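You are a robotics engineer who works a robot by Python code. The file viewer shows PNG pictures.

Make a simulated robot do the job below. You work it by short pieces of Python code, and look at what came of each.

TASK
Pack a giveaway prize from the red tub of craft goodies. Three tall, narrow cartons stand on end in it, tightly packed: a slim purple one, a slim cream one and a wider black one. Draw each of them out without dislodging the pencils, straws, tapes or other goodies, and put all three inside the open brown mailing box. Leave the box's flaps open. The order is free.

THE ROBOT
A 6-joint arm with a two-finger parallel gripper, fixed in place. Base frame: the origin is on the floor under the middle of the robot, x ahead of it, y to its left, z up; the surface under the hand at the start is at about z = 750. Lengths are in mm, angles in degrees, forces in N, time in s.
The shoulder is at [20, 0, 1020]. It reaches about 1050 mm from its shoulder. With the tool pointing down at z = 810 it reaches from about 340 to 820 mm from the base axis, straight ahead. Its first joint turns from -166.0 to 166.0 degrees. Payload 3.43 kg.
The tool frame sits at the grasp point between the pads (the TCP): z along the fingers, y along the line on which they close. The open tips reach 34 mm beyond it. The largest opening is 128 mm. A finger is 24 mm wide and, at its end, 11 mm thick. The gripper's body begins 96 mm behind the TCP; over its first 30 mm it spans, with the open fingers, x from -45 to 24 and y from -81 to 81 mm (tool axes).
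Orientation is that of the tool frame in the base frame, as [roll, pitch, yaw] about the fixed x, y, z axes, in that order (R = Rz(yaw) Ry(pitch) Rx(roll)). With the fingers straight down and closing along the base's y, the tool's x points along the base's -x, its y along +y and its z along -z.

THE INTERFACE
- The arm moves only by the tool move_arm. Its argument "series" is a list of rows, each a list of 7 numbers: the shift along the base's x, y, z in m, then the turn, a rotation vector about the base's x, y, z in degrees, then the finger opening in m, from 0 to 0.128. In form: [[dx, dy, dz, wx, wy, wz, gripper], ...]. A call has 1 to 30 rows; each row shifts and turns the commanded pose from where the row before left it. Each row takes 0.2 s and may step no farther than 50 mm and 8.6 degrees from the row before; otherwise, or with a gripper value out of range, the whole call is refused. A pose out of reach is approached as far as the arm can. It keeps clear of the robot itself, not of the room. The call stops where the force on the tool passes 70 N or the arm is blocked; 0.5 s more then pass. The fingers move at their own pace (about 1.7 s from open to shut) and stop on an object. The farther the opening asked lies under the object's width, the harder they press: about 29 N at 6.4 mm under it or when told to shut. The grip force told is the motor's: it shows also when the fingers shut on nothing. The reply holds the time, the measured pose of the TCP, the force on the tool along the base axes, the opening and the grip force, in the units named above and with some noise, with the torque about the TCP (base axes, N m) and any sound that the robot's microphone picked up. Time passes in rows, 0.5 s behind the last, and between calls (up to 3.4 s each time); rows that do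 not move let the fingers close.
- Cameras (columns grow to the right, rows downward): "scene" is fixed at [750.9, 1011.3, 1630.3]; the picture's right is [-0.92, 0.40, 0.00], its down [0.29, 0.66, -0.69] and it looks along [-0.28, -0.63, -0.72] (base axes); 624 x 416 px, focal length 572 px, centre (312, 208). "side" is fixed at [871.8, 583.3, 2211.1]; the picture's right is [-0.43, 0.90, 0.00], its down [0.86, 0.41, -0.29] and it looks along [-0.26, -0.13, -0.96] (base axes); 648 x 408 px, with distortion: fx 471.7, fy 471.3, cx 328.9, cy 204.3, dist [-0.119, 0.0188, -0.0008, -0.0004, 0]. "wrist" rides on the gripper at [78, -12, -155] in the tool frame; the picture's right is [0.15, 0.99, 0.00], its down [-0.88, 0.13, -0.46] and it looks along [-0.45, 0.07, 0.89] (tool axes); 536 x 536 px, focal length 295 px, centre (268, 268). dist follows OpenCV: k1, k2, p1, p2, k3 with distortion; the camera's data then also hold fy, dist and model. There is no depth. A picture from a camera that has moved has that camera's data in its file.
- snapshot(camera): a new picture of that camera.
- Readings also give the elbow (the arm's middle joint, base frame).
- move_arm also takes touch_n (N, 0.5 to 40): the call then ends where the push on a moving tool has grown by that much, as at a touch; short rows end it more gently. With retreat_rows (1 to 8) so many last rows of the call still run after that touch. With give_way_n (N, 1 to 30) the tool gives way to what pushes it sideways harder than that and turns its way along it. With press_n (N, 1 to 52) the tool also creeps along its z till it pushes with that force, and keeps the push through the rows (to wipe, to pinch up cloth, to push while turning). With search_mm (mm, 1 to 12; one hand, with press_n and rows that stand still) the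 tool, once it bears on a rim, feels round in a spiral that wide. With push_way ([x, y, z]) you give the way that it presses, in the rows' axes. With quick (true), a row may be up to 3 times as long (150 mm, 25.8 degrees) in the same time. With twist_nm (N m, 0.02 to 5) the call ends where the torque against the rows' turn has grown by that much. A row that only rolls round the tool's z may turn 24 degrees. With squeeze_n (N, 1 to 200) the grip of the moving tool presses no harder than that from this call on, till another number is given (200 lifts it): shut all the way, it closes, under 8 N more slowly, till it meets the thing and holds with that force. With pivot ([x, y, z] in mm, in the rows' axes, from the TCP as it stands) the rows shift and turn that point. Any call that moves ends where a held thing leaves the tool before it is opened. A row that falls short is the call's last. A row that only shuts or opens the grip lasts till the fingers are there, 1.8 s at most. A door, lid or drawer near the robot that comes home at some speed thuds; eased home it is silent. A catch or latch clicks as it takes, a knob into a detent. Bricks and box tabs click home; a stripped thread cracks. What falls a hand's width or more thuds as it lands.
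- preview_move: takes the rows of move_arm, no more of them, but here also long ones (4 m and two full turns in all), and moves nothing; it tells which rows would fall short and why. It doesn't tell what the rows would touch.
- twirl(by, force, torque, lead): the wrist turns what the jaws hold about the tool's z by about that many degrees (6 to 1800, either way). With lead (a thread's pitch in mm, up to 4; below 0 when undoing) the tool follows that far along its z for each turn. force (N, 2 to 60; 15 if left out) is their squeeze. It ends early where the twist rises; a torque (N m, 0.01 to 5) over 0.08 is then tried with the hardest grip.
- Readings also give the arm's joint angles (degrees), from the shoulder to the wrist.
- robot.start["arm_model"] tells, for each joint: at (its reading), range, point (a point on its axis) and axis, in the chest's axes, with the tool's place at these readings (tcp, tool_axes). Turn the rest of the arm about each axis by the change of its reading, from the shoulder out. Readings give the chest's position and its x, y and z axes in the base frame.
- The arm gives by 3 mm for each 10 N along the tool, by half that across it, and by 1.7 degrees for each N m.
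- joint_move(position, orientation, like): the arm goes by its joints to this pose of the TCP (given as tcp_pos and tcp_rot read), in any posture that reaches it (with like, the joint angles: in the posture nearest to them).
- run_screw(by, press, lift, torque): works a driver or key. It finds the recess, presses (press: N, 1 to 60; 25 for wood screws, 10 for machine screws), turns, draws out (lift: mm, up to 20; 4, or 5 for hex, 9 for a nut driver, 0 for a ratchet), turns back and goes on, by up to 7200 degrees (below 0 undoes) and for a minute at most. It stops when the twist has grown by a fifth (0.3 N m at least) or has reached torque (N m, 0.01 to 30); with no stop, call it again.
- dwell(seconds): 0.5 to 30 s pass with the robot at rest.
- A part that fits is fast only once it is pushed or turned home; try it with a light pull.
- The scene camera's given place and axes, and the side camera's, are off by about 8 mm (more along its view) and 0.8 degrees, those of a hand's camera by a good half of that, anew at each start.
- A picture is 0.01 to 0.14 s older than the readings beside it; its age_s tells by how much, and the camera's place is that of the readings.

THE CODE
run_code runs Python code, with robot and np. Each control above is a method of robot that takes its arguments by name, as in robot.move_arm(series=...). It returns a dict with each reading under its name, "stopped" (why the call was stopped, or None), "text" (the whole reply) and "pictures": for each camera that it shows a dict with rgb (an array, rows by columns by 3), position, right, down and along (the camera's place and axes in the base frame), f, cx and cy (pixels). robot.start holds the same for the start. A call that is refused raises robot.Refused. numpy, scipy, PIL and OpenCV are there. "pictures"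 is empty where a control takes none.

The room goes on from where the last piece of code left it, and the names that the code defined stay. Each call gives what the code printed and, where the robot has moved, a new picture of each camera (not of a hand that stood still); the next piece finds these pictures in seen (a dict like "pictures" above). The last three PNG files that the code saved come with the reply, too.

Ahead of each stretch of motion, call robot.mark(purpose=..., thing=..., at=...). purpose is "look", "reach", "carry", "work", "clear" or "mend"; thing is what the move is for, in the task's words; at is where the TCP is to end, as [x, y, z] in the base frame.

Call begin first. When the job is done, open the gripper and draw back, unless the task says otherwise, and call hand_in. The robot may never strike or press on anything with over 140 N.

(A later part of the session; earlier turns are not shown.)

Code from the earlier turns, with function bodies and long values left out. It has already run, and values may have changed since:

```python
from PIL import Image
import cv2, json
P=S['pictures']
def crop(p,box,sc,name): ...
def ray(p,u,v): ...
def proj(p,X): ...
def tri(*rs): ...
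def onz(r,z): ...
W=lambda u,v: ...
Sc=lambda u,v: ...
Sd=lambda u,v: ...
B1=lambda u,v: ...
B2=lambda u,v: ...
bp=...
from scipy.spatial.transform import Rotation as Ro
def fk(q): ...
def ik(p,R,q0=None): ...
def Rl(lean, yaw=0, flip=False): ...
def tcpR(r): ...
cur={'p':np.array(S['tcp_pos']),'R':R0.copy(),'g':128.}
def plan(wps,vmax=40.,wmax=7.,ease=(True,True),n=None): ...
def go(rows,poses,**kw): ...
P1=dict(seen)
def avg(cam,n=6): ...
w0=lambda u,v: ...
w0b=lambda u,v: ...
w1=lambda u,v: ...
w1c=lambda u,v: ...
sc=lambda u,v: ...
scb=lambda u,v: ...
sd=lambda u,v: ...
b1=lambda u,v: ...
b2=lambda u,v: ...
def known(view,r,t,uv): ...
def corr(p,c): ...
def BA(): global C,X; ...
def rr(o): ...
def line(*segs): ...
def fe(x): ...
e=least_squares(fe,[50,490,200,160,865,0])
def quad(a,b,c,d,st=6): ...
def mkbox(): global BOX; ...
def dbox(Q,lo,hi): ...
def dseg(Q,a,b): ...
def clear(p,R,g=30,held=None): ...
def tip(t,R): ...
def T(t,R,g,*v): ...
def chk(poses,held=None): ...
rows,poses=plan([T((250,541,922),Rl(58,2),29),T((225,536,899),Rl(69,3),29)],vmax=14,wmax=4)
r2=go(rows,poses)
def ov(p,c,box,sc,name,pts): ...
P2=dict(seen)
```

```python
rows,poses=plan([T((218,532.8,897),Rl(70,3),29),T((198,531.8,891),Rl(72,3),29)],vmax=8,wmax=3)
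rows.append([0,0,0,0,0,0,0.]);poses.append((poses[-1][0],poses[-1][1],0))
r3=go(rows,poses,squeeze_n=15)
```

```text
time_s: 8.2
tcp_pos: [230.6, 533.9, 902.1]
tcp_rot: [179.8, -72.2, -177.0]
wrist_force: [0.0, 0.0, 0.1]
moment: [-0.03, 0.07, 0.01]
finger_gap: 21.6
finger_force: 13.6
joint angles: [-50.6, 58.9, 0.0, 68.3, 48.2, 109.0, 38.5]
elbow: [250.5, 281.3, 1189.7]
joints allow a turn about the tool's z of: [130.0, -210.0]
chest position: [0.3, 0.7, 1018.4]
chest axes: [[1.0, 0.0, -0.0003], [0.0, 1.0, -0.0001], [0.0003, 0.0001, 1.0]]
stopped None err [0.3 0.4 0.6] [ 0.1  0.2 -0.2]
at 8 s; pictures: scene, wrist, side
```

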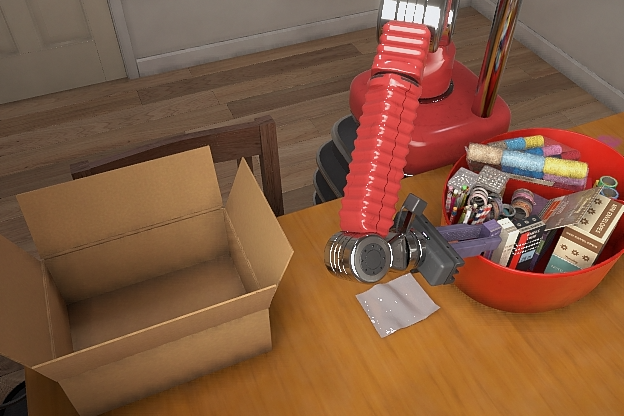

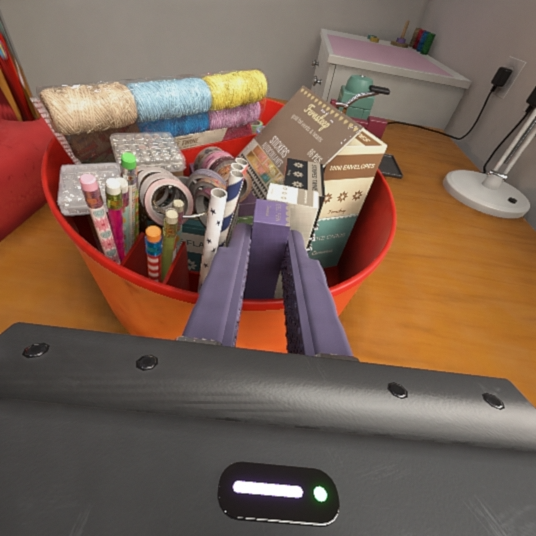

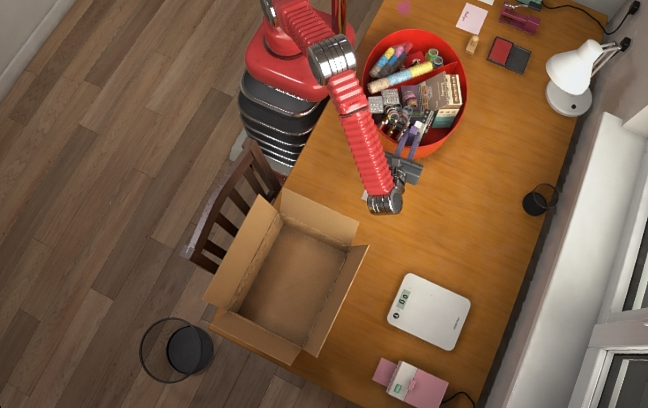

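```python
P3=dict(seen)
def mkheld(c,h,yaw):
    return (cur['R'].T@(np.array(c,float)-cur['p']),cur['R'].T@Ro.from_euler('z',yaw,degrees=True).as_matrix(),np.array(h,float))
held=mkheld((204.3,532.1,838),(12,10.8,84),3)
import itertools
def corners(p,R,held):
    c,Rc,h=held;return np.array([p+R@(c+Rc@(h*s)) for s in itertools.product((-1,1),repeat=3)])
EL=e.x.copy()
def tubgap(Y):
    q=Y[:2]-EL[:2];c,s=np.cos(EL[5]),np.sin(EL[5]);q=np.array([c*q[0]+s*q[1],-s*q[0]+c*q[1]])
    k=np.hypot(q[0]/EL[2],q[1]/EL[3]);return np.linalg.norm(q)*(1/k-1)-2-0.14*(879-Y[2])
def chk(poses,held=None):
    for p,R,g in poses:
        q,e_,ok,d=clear(p,R,max(g,25),held);s=''
        if held is not None:
            K=corners(p,R,held);s='low %s xmax %.0f'%(K[K[:,2].argmin()],K[:,0].max())
            if K[:,2].min()<890 and p[0]<400: s+=' tub %.1f'%min(tubgap(k) for k in K if k[2]<895)
        print(p+34*R[:,2],'g%.0f'%g,q[[3,5]],'' if e_<.5 and ok else 'BAD',min(d.items(),key=lambda kv:kv[1]),s)
def Rp(lean,yaw,roll): return Ro.from_euler('z',yaw,degrees=True).as_matrix()@Ro.from_euler('x',roll,degrees=True).as_matrix()@Rl(lean)
rows,poses=plan([T((199.3,537.5,916),Rl(71.5,3),0,12),T((200.5,538.5,960),Rl(70,3),0,20),T((201,538,1030),Rl(67,3),0,28),T((235,535,1095),Rl(55,3),0,35),T((480,460,1110),Rl(15,0),0),T((700,385,1065),Rp(-13,-2,-3),0),T((755,362,985),Rp(-18,-4,-6),0,30)],vmax=44,wmax=7)
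print(len(rows));chk(poses,held)
for t in [(755,350,760),(762,350,760)]:
    R=Rp(-18,-4,-7);print(clear(tip(t,R),R,30,held));print(corners(tip(t,R),R,held))
crop(P3['wrist'],(190,130,340,320),6,'a.png')
```

```text
26
[198.2 533.  893.8] g0 [ 67.9 109.1]  ('wrist', 38) low [193.1 521.9 756.8] xmax 217 tub 2.7
[198.7 535.4 901.4] g0 [ 67.4 109.5]  ('wrist', 39) low [193.9 524.3 764.4] xmax 218 tub 2.1
[199.2 537.4 914. ] g0 [ 67.1 110.1]  ('wrist', 40) low [195.2 526.3 777. ] xmax 219 tub 1.9
[199.8 538.1 929.9] g0 [ 67.  110.7]  ('wrist', 44) low [196.9 527.1 792.8] xmax 221 tub 2.4
[200.4 538.4 949.8] g0 [ 66.9 111.4]  ('wrist', 54) low [199.1 527.5 812.7] xmax 223 tub 2.9
[200.6 538.5 972.3] g0 [ 66.7 112.3]  ('wrist', 70) low [201.2 527.7 835.2] xmax 225 tub 4.1
[200.7 538.3 998.5] g0 [ 66.2 113.4]  ('wrist', 92) low [203.6 527.6 861.4] xmax 228 tub 5.7
[ 200.9  538.  1026.4] g0 [ 65.3 114.4]  ('wrist', 120) low [207.2 527.5 889.4] xmax 231 tub 6.4
[ 207.9  537.4 1058.9] g0 [ 62.5 115.6] BAD ('wrist', 161) low [222.6 527.4 922.5] xmax 246
[ 226.1  535.9 1089. ] g0 [ 57.2 117. ] BAD ('body', 196) low [255.2 526.6 954.9] xmax 278
[ 248.7  532.7 1098.4] g0 [ 53.  117.2] BAD ('body', 209) low [290.6 545.5 968. ] xmax 314
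[ 281.6  524.4 1103.2] g0 [ 48.9 117.3] BAD ('held', 193) low [338.2 537.2 978.5] xmax 360
[ 323.   511.8 1106.7] g0 [ 44.7 117.1] BAD ('held', 138) low [394.4 524.5 989.9] xmax 415
[ 369.4  496.7 1109. ] g0 [ 40.3 116.6] BAD ('held', 83) low [ 455.   508.9 1002. ] xmax 473
[ 417.5  480.6 1110.2] g0 [ 35.9 115.6] BAD ('held', 42) low [ 515.6  492.2 1014.5] xmax 532
[ 463.8  465.3 1110.3] g0 [ 31.6 114.2]  ('held', 39) low [ 572.3  454.6 1026.4] xmax 586
[ 507.5  451.1 1108.6] g0 [ 27.6 112.3]  ('held', 73) low [ 624.4  461.5 1036.8] xmax 636
[ 555.2  435.4 1103.2] g0 [ 24.2 109.4]  ('held', 97) low [ 679.4  444.8 1044.9] xmax 689
[ 603.5  419.2 1094.8] g0 [ 21.7 105.4]  ('held', 106) low [ 733.4  427.3 1050.4] xmax 740
[ 648.   403.8 1084.3] g0 [ 19.9 101. ]  ('held', 111) low [ 781.6  410.7 1052.5] xmax 786
[ 684.2  390.9 1072.4] g0 [18.3 97.4]  ('held', 126) low [ 819.9  396.6 1050.4] xmax 823
[ 709.2  381.4 1059. ] g0 [16.7 95. ]  ('held', 130) low [ 845.7  386.1 1042.9] xmax 847
[ 729.4  373.5 1039.2] g0 [20.3 90.3]  ('held', 105) low [ 866.4  376.9 1027.7] xmax 867
[ 745.3  366.8 1013.8] g0 [24.6 85.5]  ('held', 81) low [ 882.6  368.9 1005.7] xmax 883
[752.9 363.2 993.8] g0 [27.1 82.8]  ('held', 67) low [890.2 364.2 986.9] xmax 890
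[755. 362. 985.] g0 [27.9 81.9]  ('held', 61) low [724.8 374.3 978.2] xmax 893
(array([-30.9,  63.8,   0. ,  50.9, -19.2,  55.7,  43.3]), 0.0, True, {'fing': 42, 'body': 19, 'cam': 10, 'link': 76, 'wrist': 66, 'fore': 41, 'held': 23})
[[890.9 329.  755.7]
 [723.3 340.7 755.7]
 [892.4 350.4 753. ]
 [724.8 362.1 753. ]
 [891.1 331.9 779.5]
 [723.5 343.7 779.5]
 [892.6 353.3 776.9]
 [725.  365.1 776.9]]
(array([-30.6,  65.1,   0. ,  48.3, -18.9,  56.8,  42.5]), 0.0, True, {'fing': 42, 'body': 19, 'cam': 17, 'link': 80, 'wrist': 73, 'fore': 42, 'held': 16})
[[897.9 329.  755.7]
 [730.3 340.7 755.7]
 [899.4 350.4 753. ]
 [731.8 362.1 753. ]
 [898.1 331.9 779.5]
 [730.5 343.7 779.5]
 [899.6 353.3 776.9]
 [732.  365.1 776.9]]
at 8 s; pictures: a.png
```

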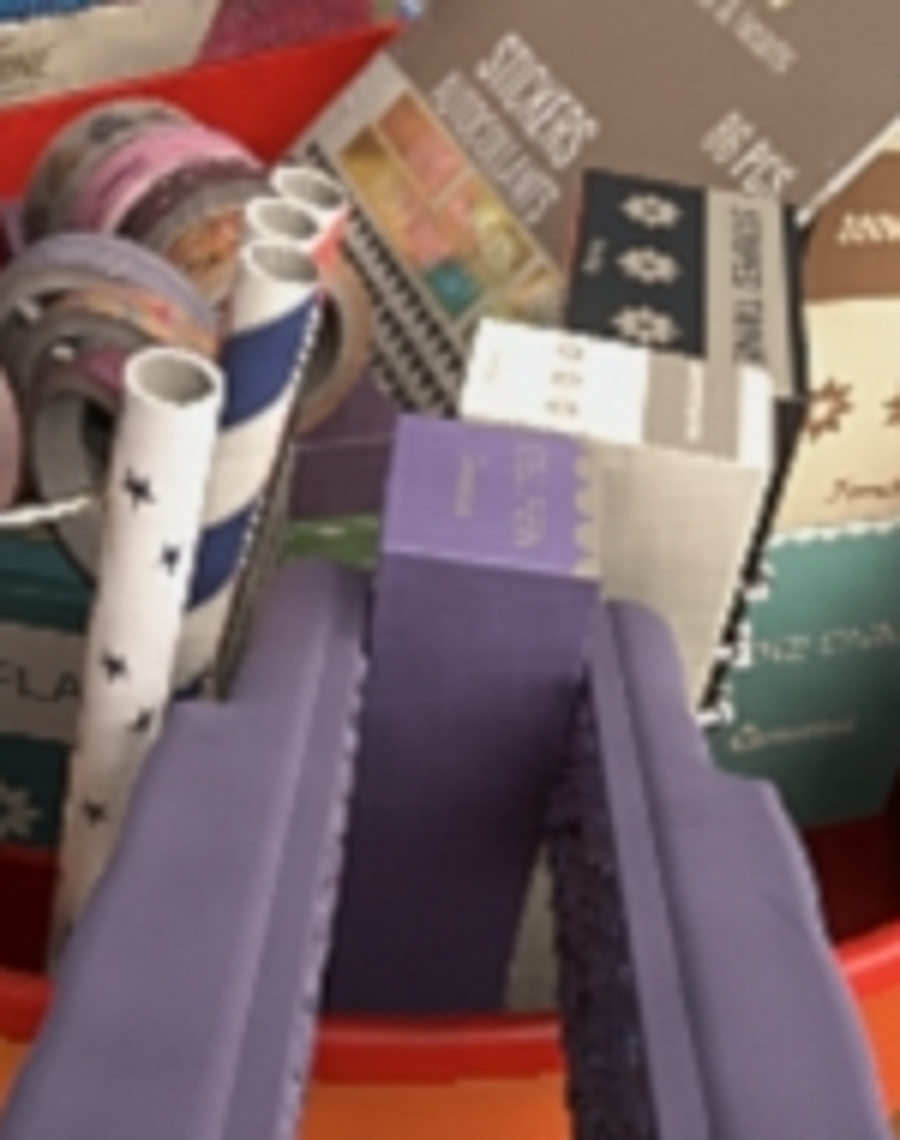

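```python
rows,poses=plan([T((199.3,537.5,916),Rl(71.5,3),0,12),T((200,538.5,960),Rl(70,3),0,20),T((200,538,1030),Rl(66.7,3),0,28),T((215,534,1076),Rl(53,3),0,35),T((450,440,1090),Rl(8,0),0),T((690,372,1050),Rp(-14,-3,-4),0),T((757,356,960),Rp(-18,-4,-7),0,30)],vmax=44,wmax=7)
print(len(rows));chk(poses,held);print(robot.preview_move(series=rows)['text'])
```

```text
27
[198.3 533.  893.9] g0 [ 67.9 109.1]  ('wrist', 38) low [193.2 521.9 756.9] xmax 217 tub 2.6
[198.8 535.4 901.6] g0 [ 67.4 109.6]  ('wrist', 39) low [194.  524.3 764.6] xmax 218 tub 2.0
[199.3 537.4 914.5] g0 [ 67.1 110.1]  ('wrist', 40) low [195.3 526.4 777.4] xmax 219 tub 1.9
[199.6 538.1 930.8] g0 [ 67.1 110.8]  ('wrist', 45) low [196.7 527.1 793.7] xmax 221 tub 2.6
[199.9 538.5 951.2] g0 [ 67.  111.5]  ('wrist', 55) low [198.8 527.6 814.1] xmax 223 tub 3.4
[200.  538.5 974.6] g0 [ 66.8 112.3]  ('wrist', 72) low [200.9 527.7 837.4] xmax 225 tub 4.8
[ 199.8  538.3 1002. ] g0 [ 66.3 113.4]  ('wrist', 96) low [203.2 527.6 865. ] xmax 227 tub 6.6
[ 200.   538.  1029.5] g0 [ 65.4 114.3]  ('wrist', 125) low [207.4 527.6 892.5] xmax 231
[ 204.7  536.7 1057.6] g0 [ 63.8 113.8]  ('wrist', 174) low [225.4 527.1 922. ] xmax 249
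[ 214.8  534.1 1075.9] g0 [ 62.2 112.1]  ('body', 209) low [254.2 525.3 944.4] xmax 277
[ 231.8  527.7 1080.3] g0 [ 61.8 110. ]  ('body', 223) low [286.1 540.8 954.6] xmax 309
[ 260.   516.  1083.8] g0 [ 61.5 107.9]  ('held', 202) low [330.1 529.1 966.1] xmax 351
[ 296.5  500.4 1086.4] g0 [ 61.3 105.5]  ('held', 153) low [381.3 513.3 978.9] xmax 400
[ 338.3  482.9 1088.3] g0 [ 61.2 102.7]  ('held', 102) low [436.1 495.2 992.4] xmax 453
[ 382.3  465.  1089.6] g0 [61.  99.6]  ('held', 58) low [ 490.9  476.6 1005.9] xmax 505
[ 425.6  448.5 1090.1] g0 [60.4 96.5]  ('held', 27) low [ 542.5  437.9 1018.3] xmax 554
[ 466.3  434.7 1089.6] g0 [59.3 93.7]  ('held', 47) low [ 589.2  445.3 1028.6] xmax 599
[ 512.2  420.7 1086.3] g0 [57.  91.1]  ('held', 69) low [ 639.9  430.  1036.1] xmax 648
[ 561.4  406.4 1080.4] g0 [53.5 88.7]  ('held', 81) low [ 692.9  414.1 1040.7] xmax 699
[ 609.7  393.  1072.3] g0 [49.1 86.8]  ('held', 83) low [ 743.8  398.8 1042.2] xmax 748
[ 652.6  381.5 1062.7] g0 [44.  85.5]  ('held', 96) low [ 788.3  385.6 1040.5] xmax 791
[ 685.7  373.1 1051.9] g0 [39. 85.]  ('held', 115) low [ 822.2  375.8 1035.3] xmax 824
[ 709.4  367.2 1037.7] g0 [35.4 84.4]  ('fing', 120) low [ 846.3  369.  1024.6] xmax 848
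[ 730.1  362.  1016.2] g0 [33.5 82.7]  ('held', 96) low [ 867.2  363.2 1006.2] xmax 868
[746.4 358.1 989.6] g0 [32.9 80.4]  ('held', 71) low [883.7 358.8 981.8] xmax 884
[754.5 356.4 969.1] g0 [32.9 78.9]  ('held', 55) low [891.9 356.9 962. ] xmax 892
[757. 356. 960.] g0 [33.  78.3]  ('held', 49) low [894.4 356.4 953. ] xmax 895
every row is in reach
at 8 s; pictures: scene, wrist, side
```

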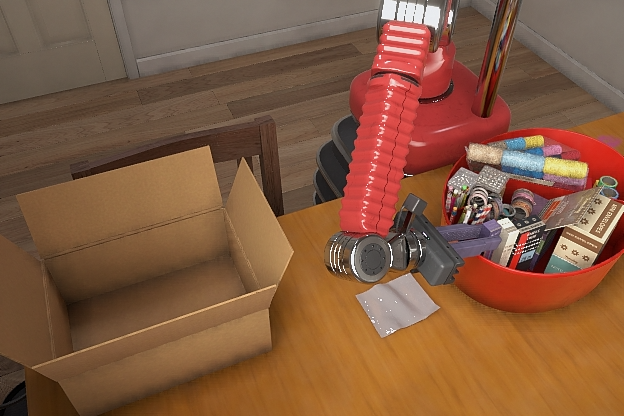

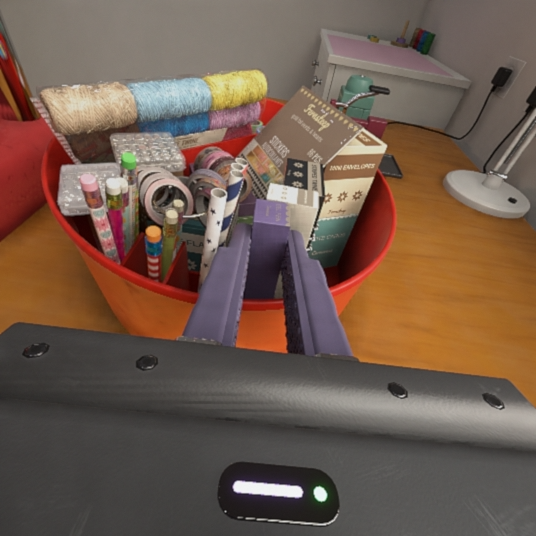

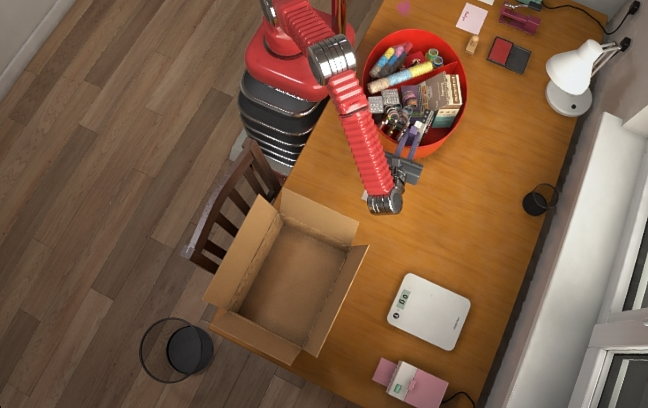

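```python
rows,poses=plan([T((199.3,537.5,916),Rl(71.5,3),0,12),T((200,538.5,960),Rl(70,3),0,20),T((200,538,1030),Rl(66.7,3),0,28),T((215,534,1078),Rl(53,3),0,35),T((450,440,1105),Rl(8,0),0),T((690,372,1055),Rp(-14,-3,-4),0),T((757,356,960),Rp(-18,-4,-7),0,30)],vmax=44,wmax=7)
print(robot.preview_move(series=rows)['text'])
robot.mark(purpose='carry',thing='slim purple carton',at=[748,355,793])
r4=go(rows,poses)
```

```text
every row is in reach
time_s: 14.0
tcp_pos: [745.8, 360.7, 992.5]
tcp_rot: [-172.4, 18.0, 178.6]
wrist_force: [0.1, 0.0, -1.3]
moment: [0.0, 0.06, 0.03]
finger_gap: 21.6
finger_force: 14.0
joint angles: [-31.3, 57.7, 0.0, 33.4, -16.4, 78.3, 35.8]
elbow: [329.6, 184.0, 1200.6]
joints allow a turn about the tool's z of: [130.0, -200.0]
chest position: [0.5, 0.6, 1018.4]
chest axes: [[1.0, 0.0, -0.0005], [0.0, 1.0, 0.0], [0.0005, 0.0, 1.0]]
stopped None err [-1.   0.   0.4] [-0.2 -0.1  0.3]
at 14 s; pictures: scene, wrist, side
```

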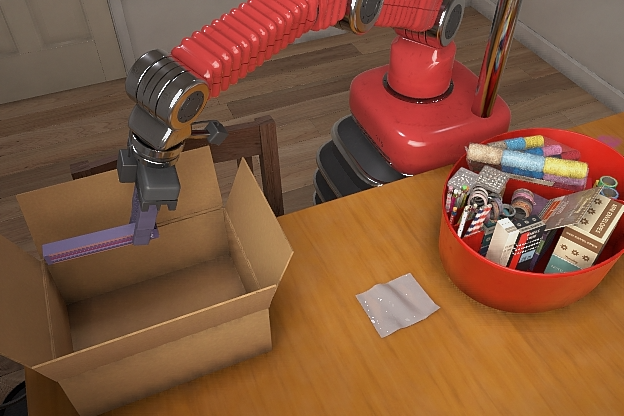

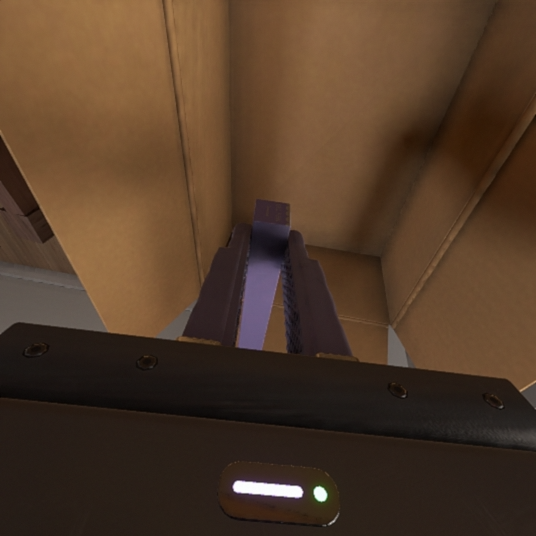

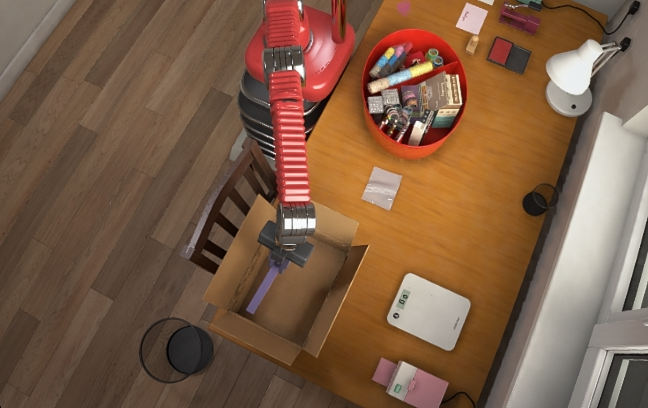

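```python
P4=dict(seen);p,R=tcpR(r4);K=corners(p,R,held)
bx=[X[k] for k in bp]+[[912,505,754],[603,505,754]]
def bright(p):
    q=dict(p);q['rgb']=255*(np.asarray(p['rgb'])/255.)**.6;return q
ov(bright(P4['wrist']),'w',(90,180,536,400),3,'a.png',bx)
hp=[p+R@np.array(v) for v in [(78,-12,-155),(84,-12,-167),(0,0,-251),(12,21.8,34),(-12,21.8,34),(24,75,-96),(-24,75,-96)]]
ov(P4['scene'],'sc',(20,60,260,290),5,'b.png',list(K)+bx+hp)
ov(P4['side'],'sd',(200,180,380,370),6,'c.png',list(K)+bx+hp)
```

```text
at 14 s; pictures: a.png, b.png, c.png
```

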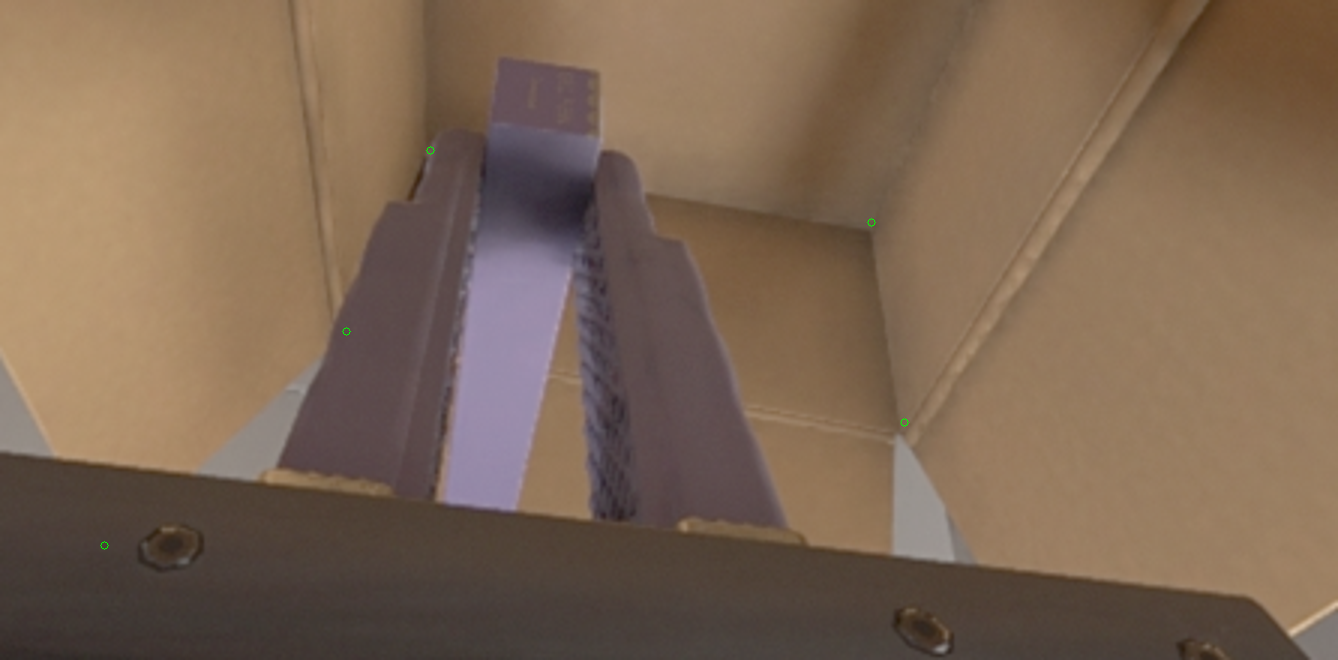

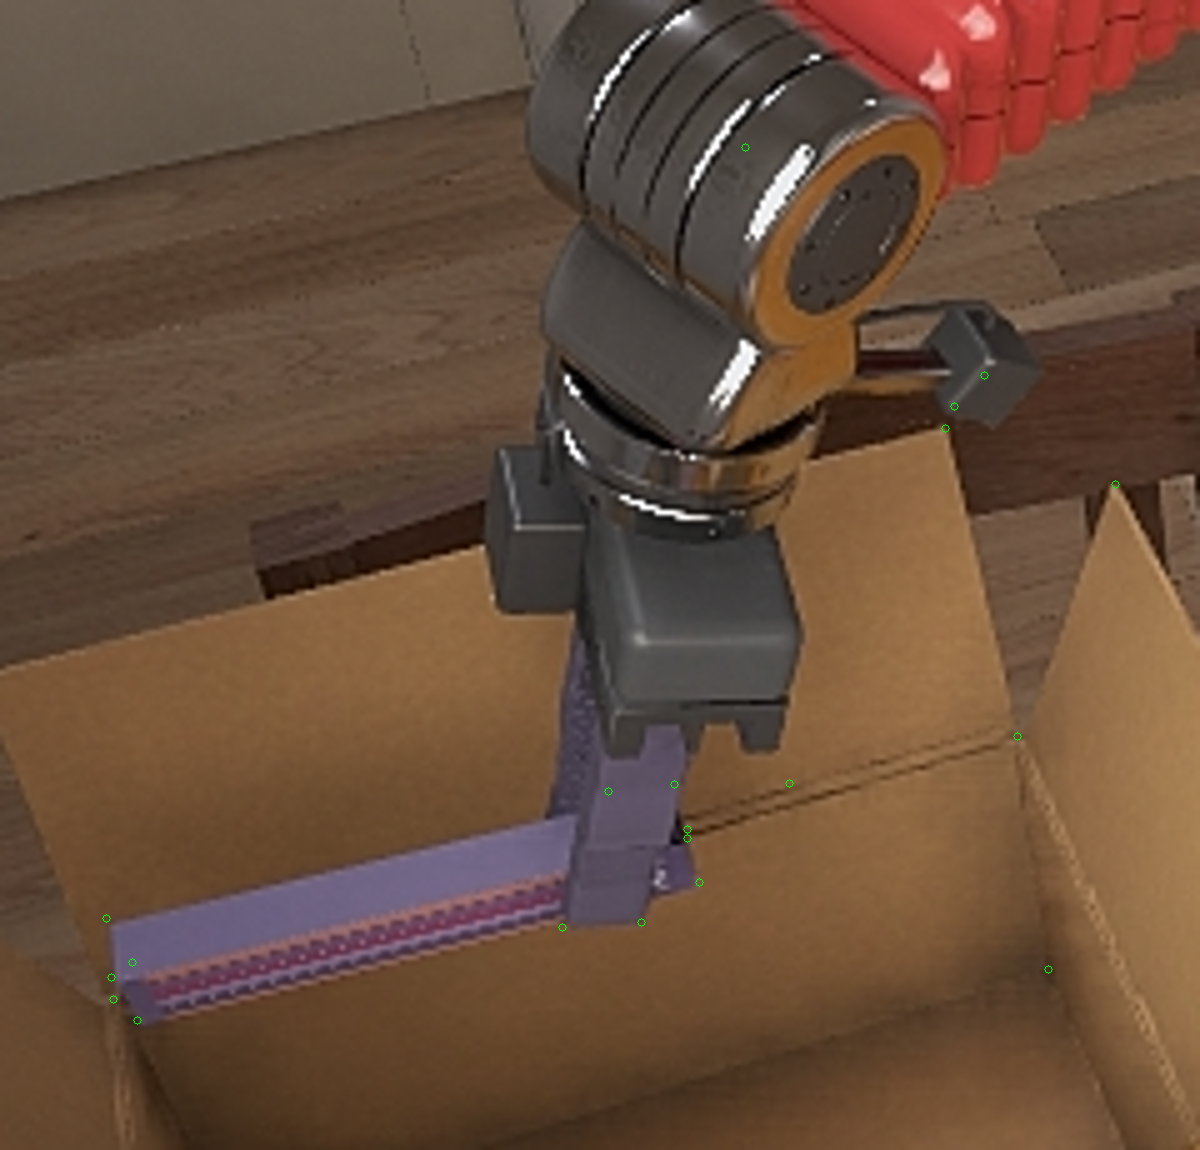

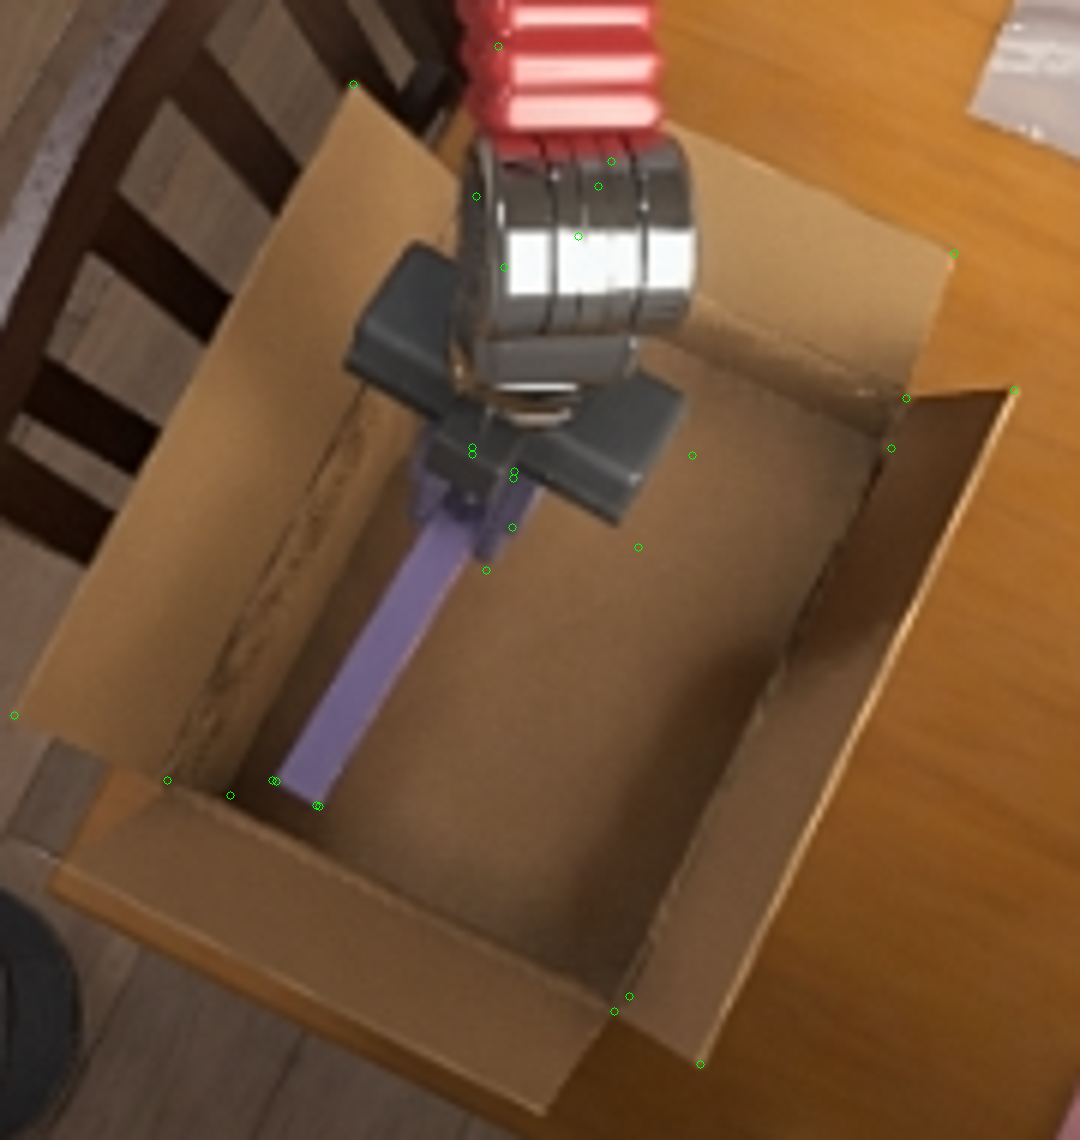

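```python
Rpl=Rp(-18,-4,-7)
rows,poses=plan([T((761,347,774),Rpl,0)],vmax=32)
chk(poses,held)
r=go(rows,poses)
if not r['stopped'] and np.linalg.norm(r['wrist_force'])<3.5:
    rows,poses=plan([T((761,347,756),Rpl,0)],vmax=3,ease=(False,False))
    r5=go(rows,poses,touch_n=2.5)
    p,R=tcpR(r5);print(corners(p,R,held))
```

```text
[757.2 355.5 949.3] g0 [35.1 76.5]  ('held', 45) low [894.6 355.9 942.4] xmax 895
[757.7 354.4 926.5] g0 [38.7 73.2]  ('held', 35) low [895.1 354.8 919.5] xmax 895
[758.4 352.9 896. ] g0 [42.4 69.3]  ('held', 22) low [895.7 353.3 889. ] xmax 896
[759.  351.4 865.5] g0 [45.1 65.9]  ('held', 19) low [896.4 351.8 858.5] xmax 897
[759.7 350.  835. ] g0 [47.1 62.8]  ('held', 19) low [897.1 350.4 828. ] xmax 897
[760.3 348.5 804.5] g0 [48.4 59.9]  ('held', 18) low [897.7 348.9 797.5] xmax 898
[760.8 347.4 783.1] g0 [49.  58.1]  ('held', 18) low [898.2 347.9 776.2] xmax 898
[761. 347. 774.] g0 [49.2 57.3]  ('held', 18) low [898.4 347.4 767. ] xmax 899
time_s: 15.9
tcp_pos: [749.9, 352.1, 806.1]
tcp_rot: [-172.5, 17.9, 178.5]
wrist_force: [0.3, 0.4, -0.8]
moment: [-0.02, 0.07, -0.02]
finger_gap: 21.6
finger_force: 13.7
joint angles: [-30.6, 63.4, 0.0, 49.3, -18.8, 57.4, 42.0]
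elbow: [343.2, 189.2, 1163.1]
joints allow a turn about the tool's z of: [130.0, -210.0]
chest position: [0.5, 0.7, 1018.4]
chest axes: [[1.0, 0.0, -0.0005], [0.0, 1.0, -0.0001], [0.0005, 0.0001, 1.0]]
stopped None err [-0.9  0.4  0. ] [-0.1 -0.   0.2]
time_s: 17.7
tcp_pos: [750.7, 350.8, 794.2]
tcp_rot: [-172.5, 17.9, 178.7]
wrist_force: [0.2, -0.2, 0.3]
moment: [-0.01, 0.1, 0.0]
finger_gap: 21.6
finger_force: 13.3
joint angles: [-30.5, 64.2, 0.0, 49.5, -19.1, 56.5, 42.4]
elbow: [345.6, 190.1, 1159.0]
joints allow a turn about the tool's z of: [130.0, -210.0]
chest position: [0.5, 0.7, 1018.4]
chest axes: [[1.0, 0.0, -0.0005], [0.0, 1.0, -0.0001], [0.0005, 0.0001, 1.0]]
stopped in row 6: the force on the tool changed by as much as was asked; the commanded pose now lies on the row's line, as far along as the tool got
stopped stopped in row 6: the force on the tool changed by as much as was asked; the commanded pose now lies on the row's line, as far along as the tool got err [-0.1 -0.9  6.1] [-0.1 -0.   0.4]
[[897.  326.1 757.9]
 [729.3 336.7 757.8]
 [898.3 347.5 755.2]
 [730.7 358.  755.1]
 [897.1 329.  781.7]
 [729.5 339.6 781.6]
 [898.5 350.4 779.1]
 [730.8 361.  778.9]]
at 18 s; pictures: scene, wrist, side
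```

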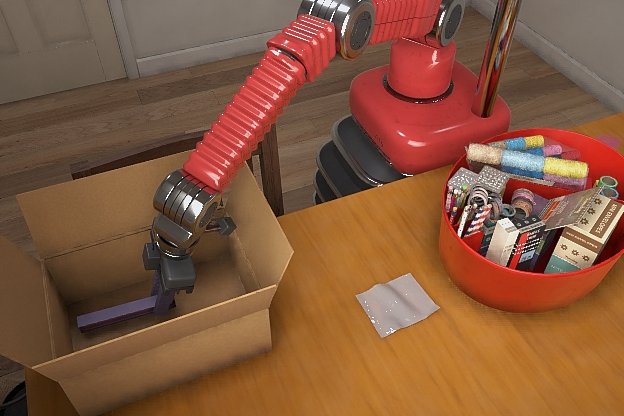

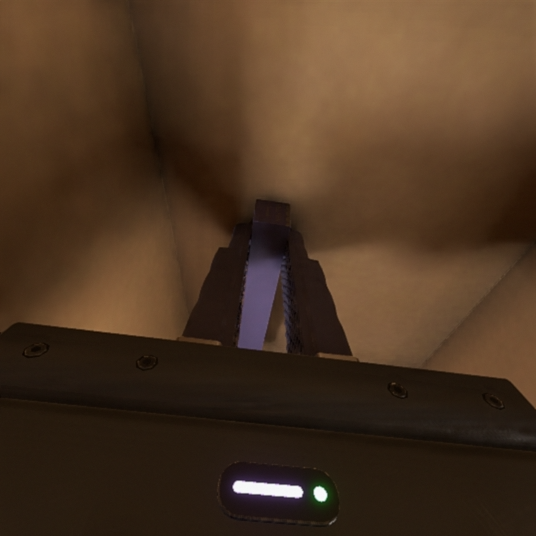

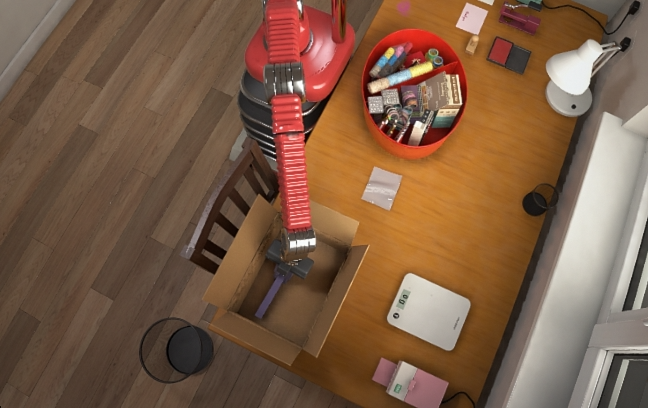

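```python
def release(g,wps,vmax=40):
    cur['g']=g
    rows,poses=plan(wps,vmax=vmax)
    rows=[[0,0,0,0,0,0,g/1000]]+rows;poses=[(cur['p'],cur['R'],g)]+poses
    return rows,poses
rows,poses=release(41,[T((759,351,805),Rpl,41,22),T((735,365,930),Rp(-14,-3,-5),41),T((660,395,1030),Rp(-6,-1,-2),41)])
chk(poses)
if min(min(clear(p,R,g)[3].values()) for p,R,g in poses)>8:
    robot.mark(purpose='clear',thing='slim purple carton',at=poses[-1][0].round().tolist())
    r6=go(rows,poses)
```

```text
[761.  346.1 762.1] g41 [49.7 56.2]  ('body', 16) 
[760.9 346.8 767.4] g41 [49.5 56.7]  ('cam', 18) 
[760.3 348.3 781.1] g41 [49. 58.]  ('cam', 23) 
[759.1 350.9 803.8] g41 [48.4 60. ]  ('cam', 31) 
[755.9 353.9 834.4] g41 [47.2 62.9]  ('fing', 41) 
[749.4 357.6 872.4] g41 [45.1 67.3]  ('fing', 44) 
[740.6 362.1 911. ] g41 [41.9 72.4]  ('fing', 58) 
[729.5 367.7 944.2] g41 [38.5 77.5]  ('fing', 76) 
[711.6 375.2 974.6] g41 [36.1 82.2]  ('fing', 95) 
[ 687.8  384.5 1003.2] g41 [34.6 86.8]  ('fing', 115) 
[ 668.6  391.7 1022.2] g41 [33.9 89.9]  ('fing', 106) 
[ 660.  395. 1030.] g41 [33.6 91.3]  ('fing', 101) 
time_s: 21.0
tcp_pos: [656.7, 397.3, 1064.3]
tcp_rot: [-178.1, 6.2, 178.7]
wrist_force: [-0.7, 0.1, 0.6]
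moment: [-0.01, 0.01, -0.02]
finger_gap: 41.4
finger_force: 0.1
joint angles: [-33.7, 51.7, 0.0, 32.6, -5.1, 91.7, 34.8]
elbow: [301.3, 186.2, 1235.4]
joints allow a turn about the tool's z of: [130.0, -200.0]
chest position: [0.5, 0.7, 1018.4]
chest axes: [[1.0, 0.0, -0.0005], [0.0, 1.0, -0.0001], [0.0005, 0.0001, 1.0]]
stopped None err [0.2 1.1 0.5] [ 0.1 -0.2 -0.5]
at 21 s; pictures: scene, wrist, side
```

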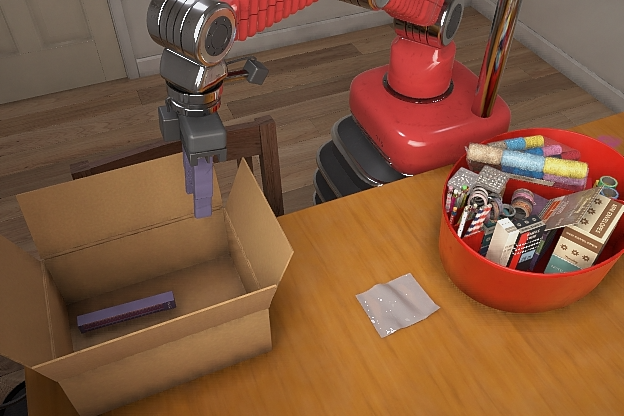

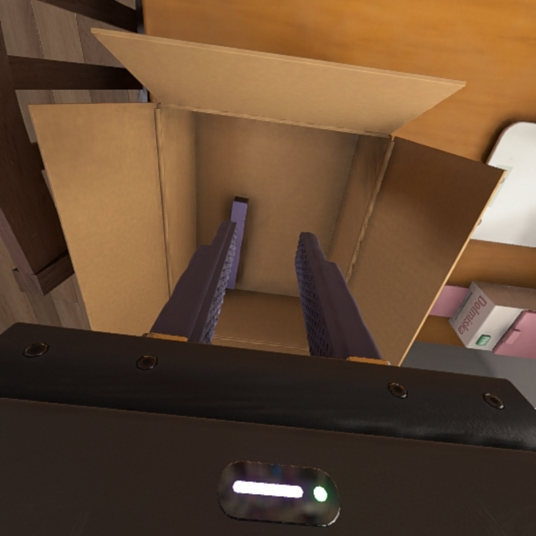

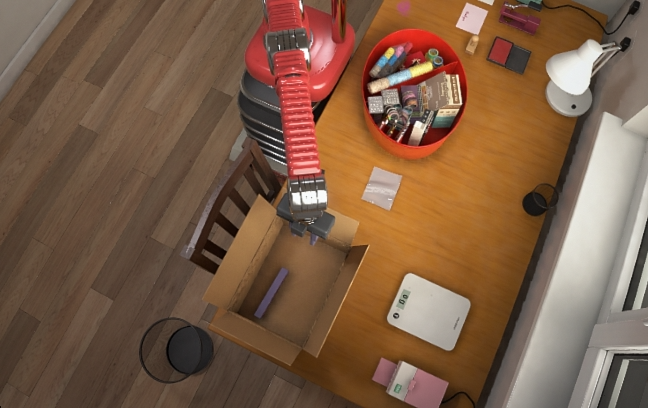

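```python
P6=dict(seen)
ov(P6['scene'],'sc',(440,170,570,290),8,'a.png',[X[k] for k in list(X)[4:17]])
rows,poses=plan([T((480,470,1045),Rl(15,1),41),T((270,550,975),Rl(46,3),41),T((226,552,914),Rl(62,3),41,24),T((201,547.5,891),Rl(70,3),41,14)],vmax=44,wmax=7)
chk(poses)
```

```text
[ 645.6  401.2 1033. ] g41 [34.6 92.2]  ('fing', 90) 
[ 614.8  414.4 1037.9] g41 [36.7 94.3]  ('fing', 67) 
[ 574.1  431.7 1041.9] g41 [39.2 96.8]  ('fing', 50) 
[ 533.6  448.4 1043.8] g41 [41.4 99.2]  ('fing', 50) 
[ 493.5  464.6 1044.7] g41 [ 43.1 101.7]  ('fing', 68) 
[ 452.5  481.2 1043.6] g41 [ 45.  103.8]  ('fing', 100) 
[ 407.8  500.  1035.2] g41 [ 47.9 104.8]  ('fing', 137) 
[ 362.9  518.9 1021.4] g41 [ 51.1 105. ]  ('body', 134) 
[ 321.8  535.3 1004.7] g41 [ 54.1 104.8]  ('body', 132) 
[288.3 546.5 987.4] g41 [ 56.7 104.7]  ('body', 132) 
[266.  550.2 971.5] g41 [ 58.8 105. ]  ('body', 124) 
[251.  551.1 953.2] g41 [ 60.3 105.5]  ('wrist', 110) 
[239.2 551.7 933.7] g41 [ 61.2 106.1]  ('wrist', 80) 
[228.7 552.  917.2] g41 [ 61.8 106.9]  ('wrist', 58) 
[218.5 551.6 906.1] g41 [ 62.6 107.6]  ('wrist', 48) 
[209.3 549.9 897.2] g41 [ 63.5 108.1]  ('wrist', 44) 
[203.4 548.3 892.5] g41 [ 64.3 108.5]  ('wrist', 44) 
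[201.  547.5 891. ] g41 [ 64.7 108.6]  ('wrist', 45)
at 21 s; pictures: a.png
```

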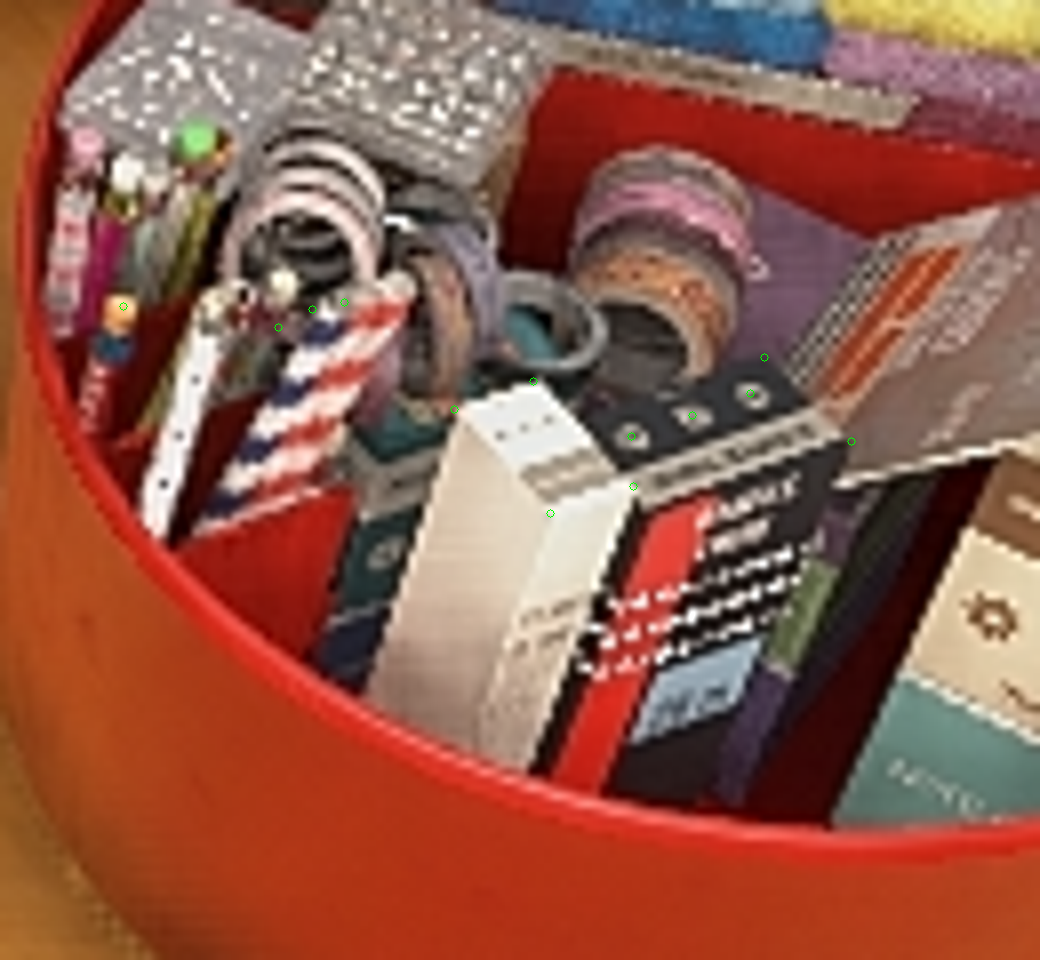

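```python
def strip(Ps,cam,box,sc,name):
    ims=[np.array(Image.fromarray(np.asarray(p[cam]['rgb']).astype('uint8')).crop(box).resize(((box[2]-box[0])*sc,(box[3]-box[1])*sc),Image.BICUBIC)) for p in Ps]
    h=(len(ims)+1)//2
    while len(ims)<2*h: ims.append(ims[-1]*0)
    Image.fromarray(np.vstack([np.hstack(ims[:h]),np.hstack(ims[h:])])).save(name)
strip([P,P1,P2,P3,P4,P6],'scene',(450,195,505,245),8,'a.png')
strip([P,P1,P2,P3,P4,P6],'side',(385,110,425,150),11,'b.png')
ov(P3['wrist'],'w',(190,130,300,280),7,'c.png',[X[k] for k in list(X)[:17]])
```

```text
at 21 s; pictures: a.png, b.png, c.png
```

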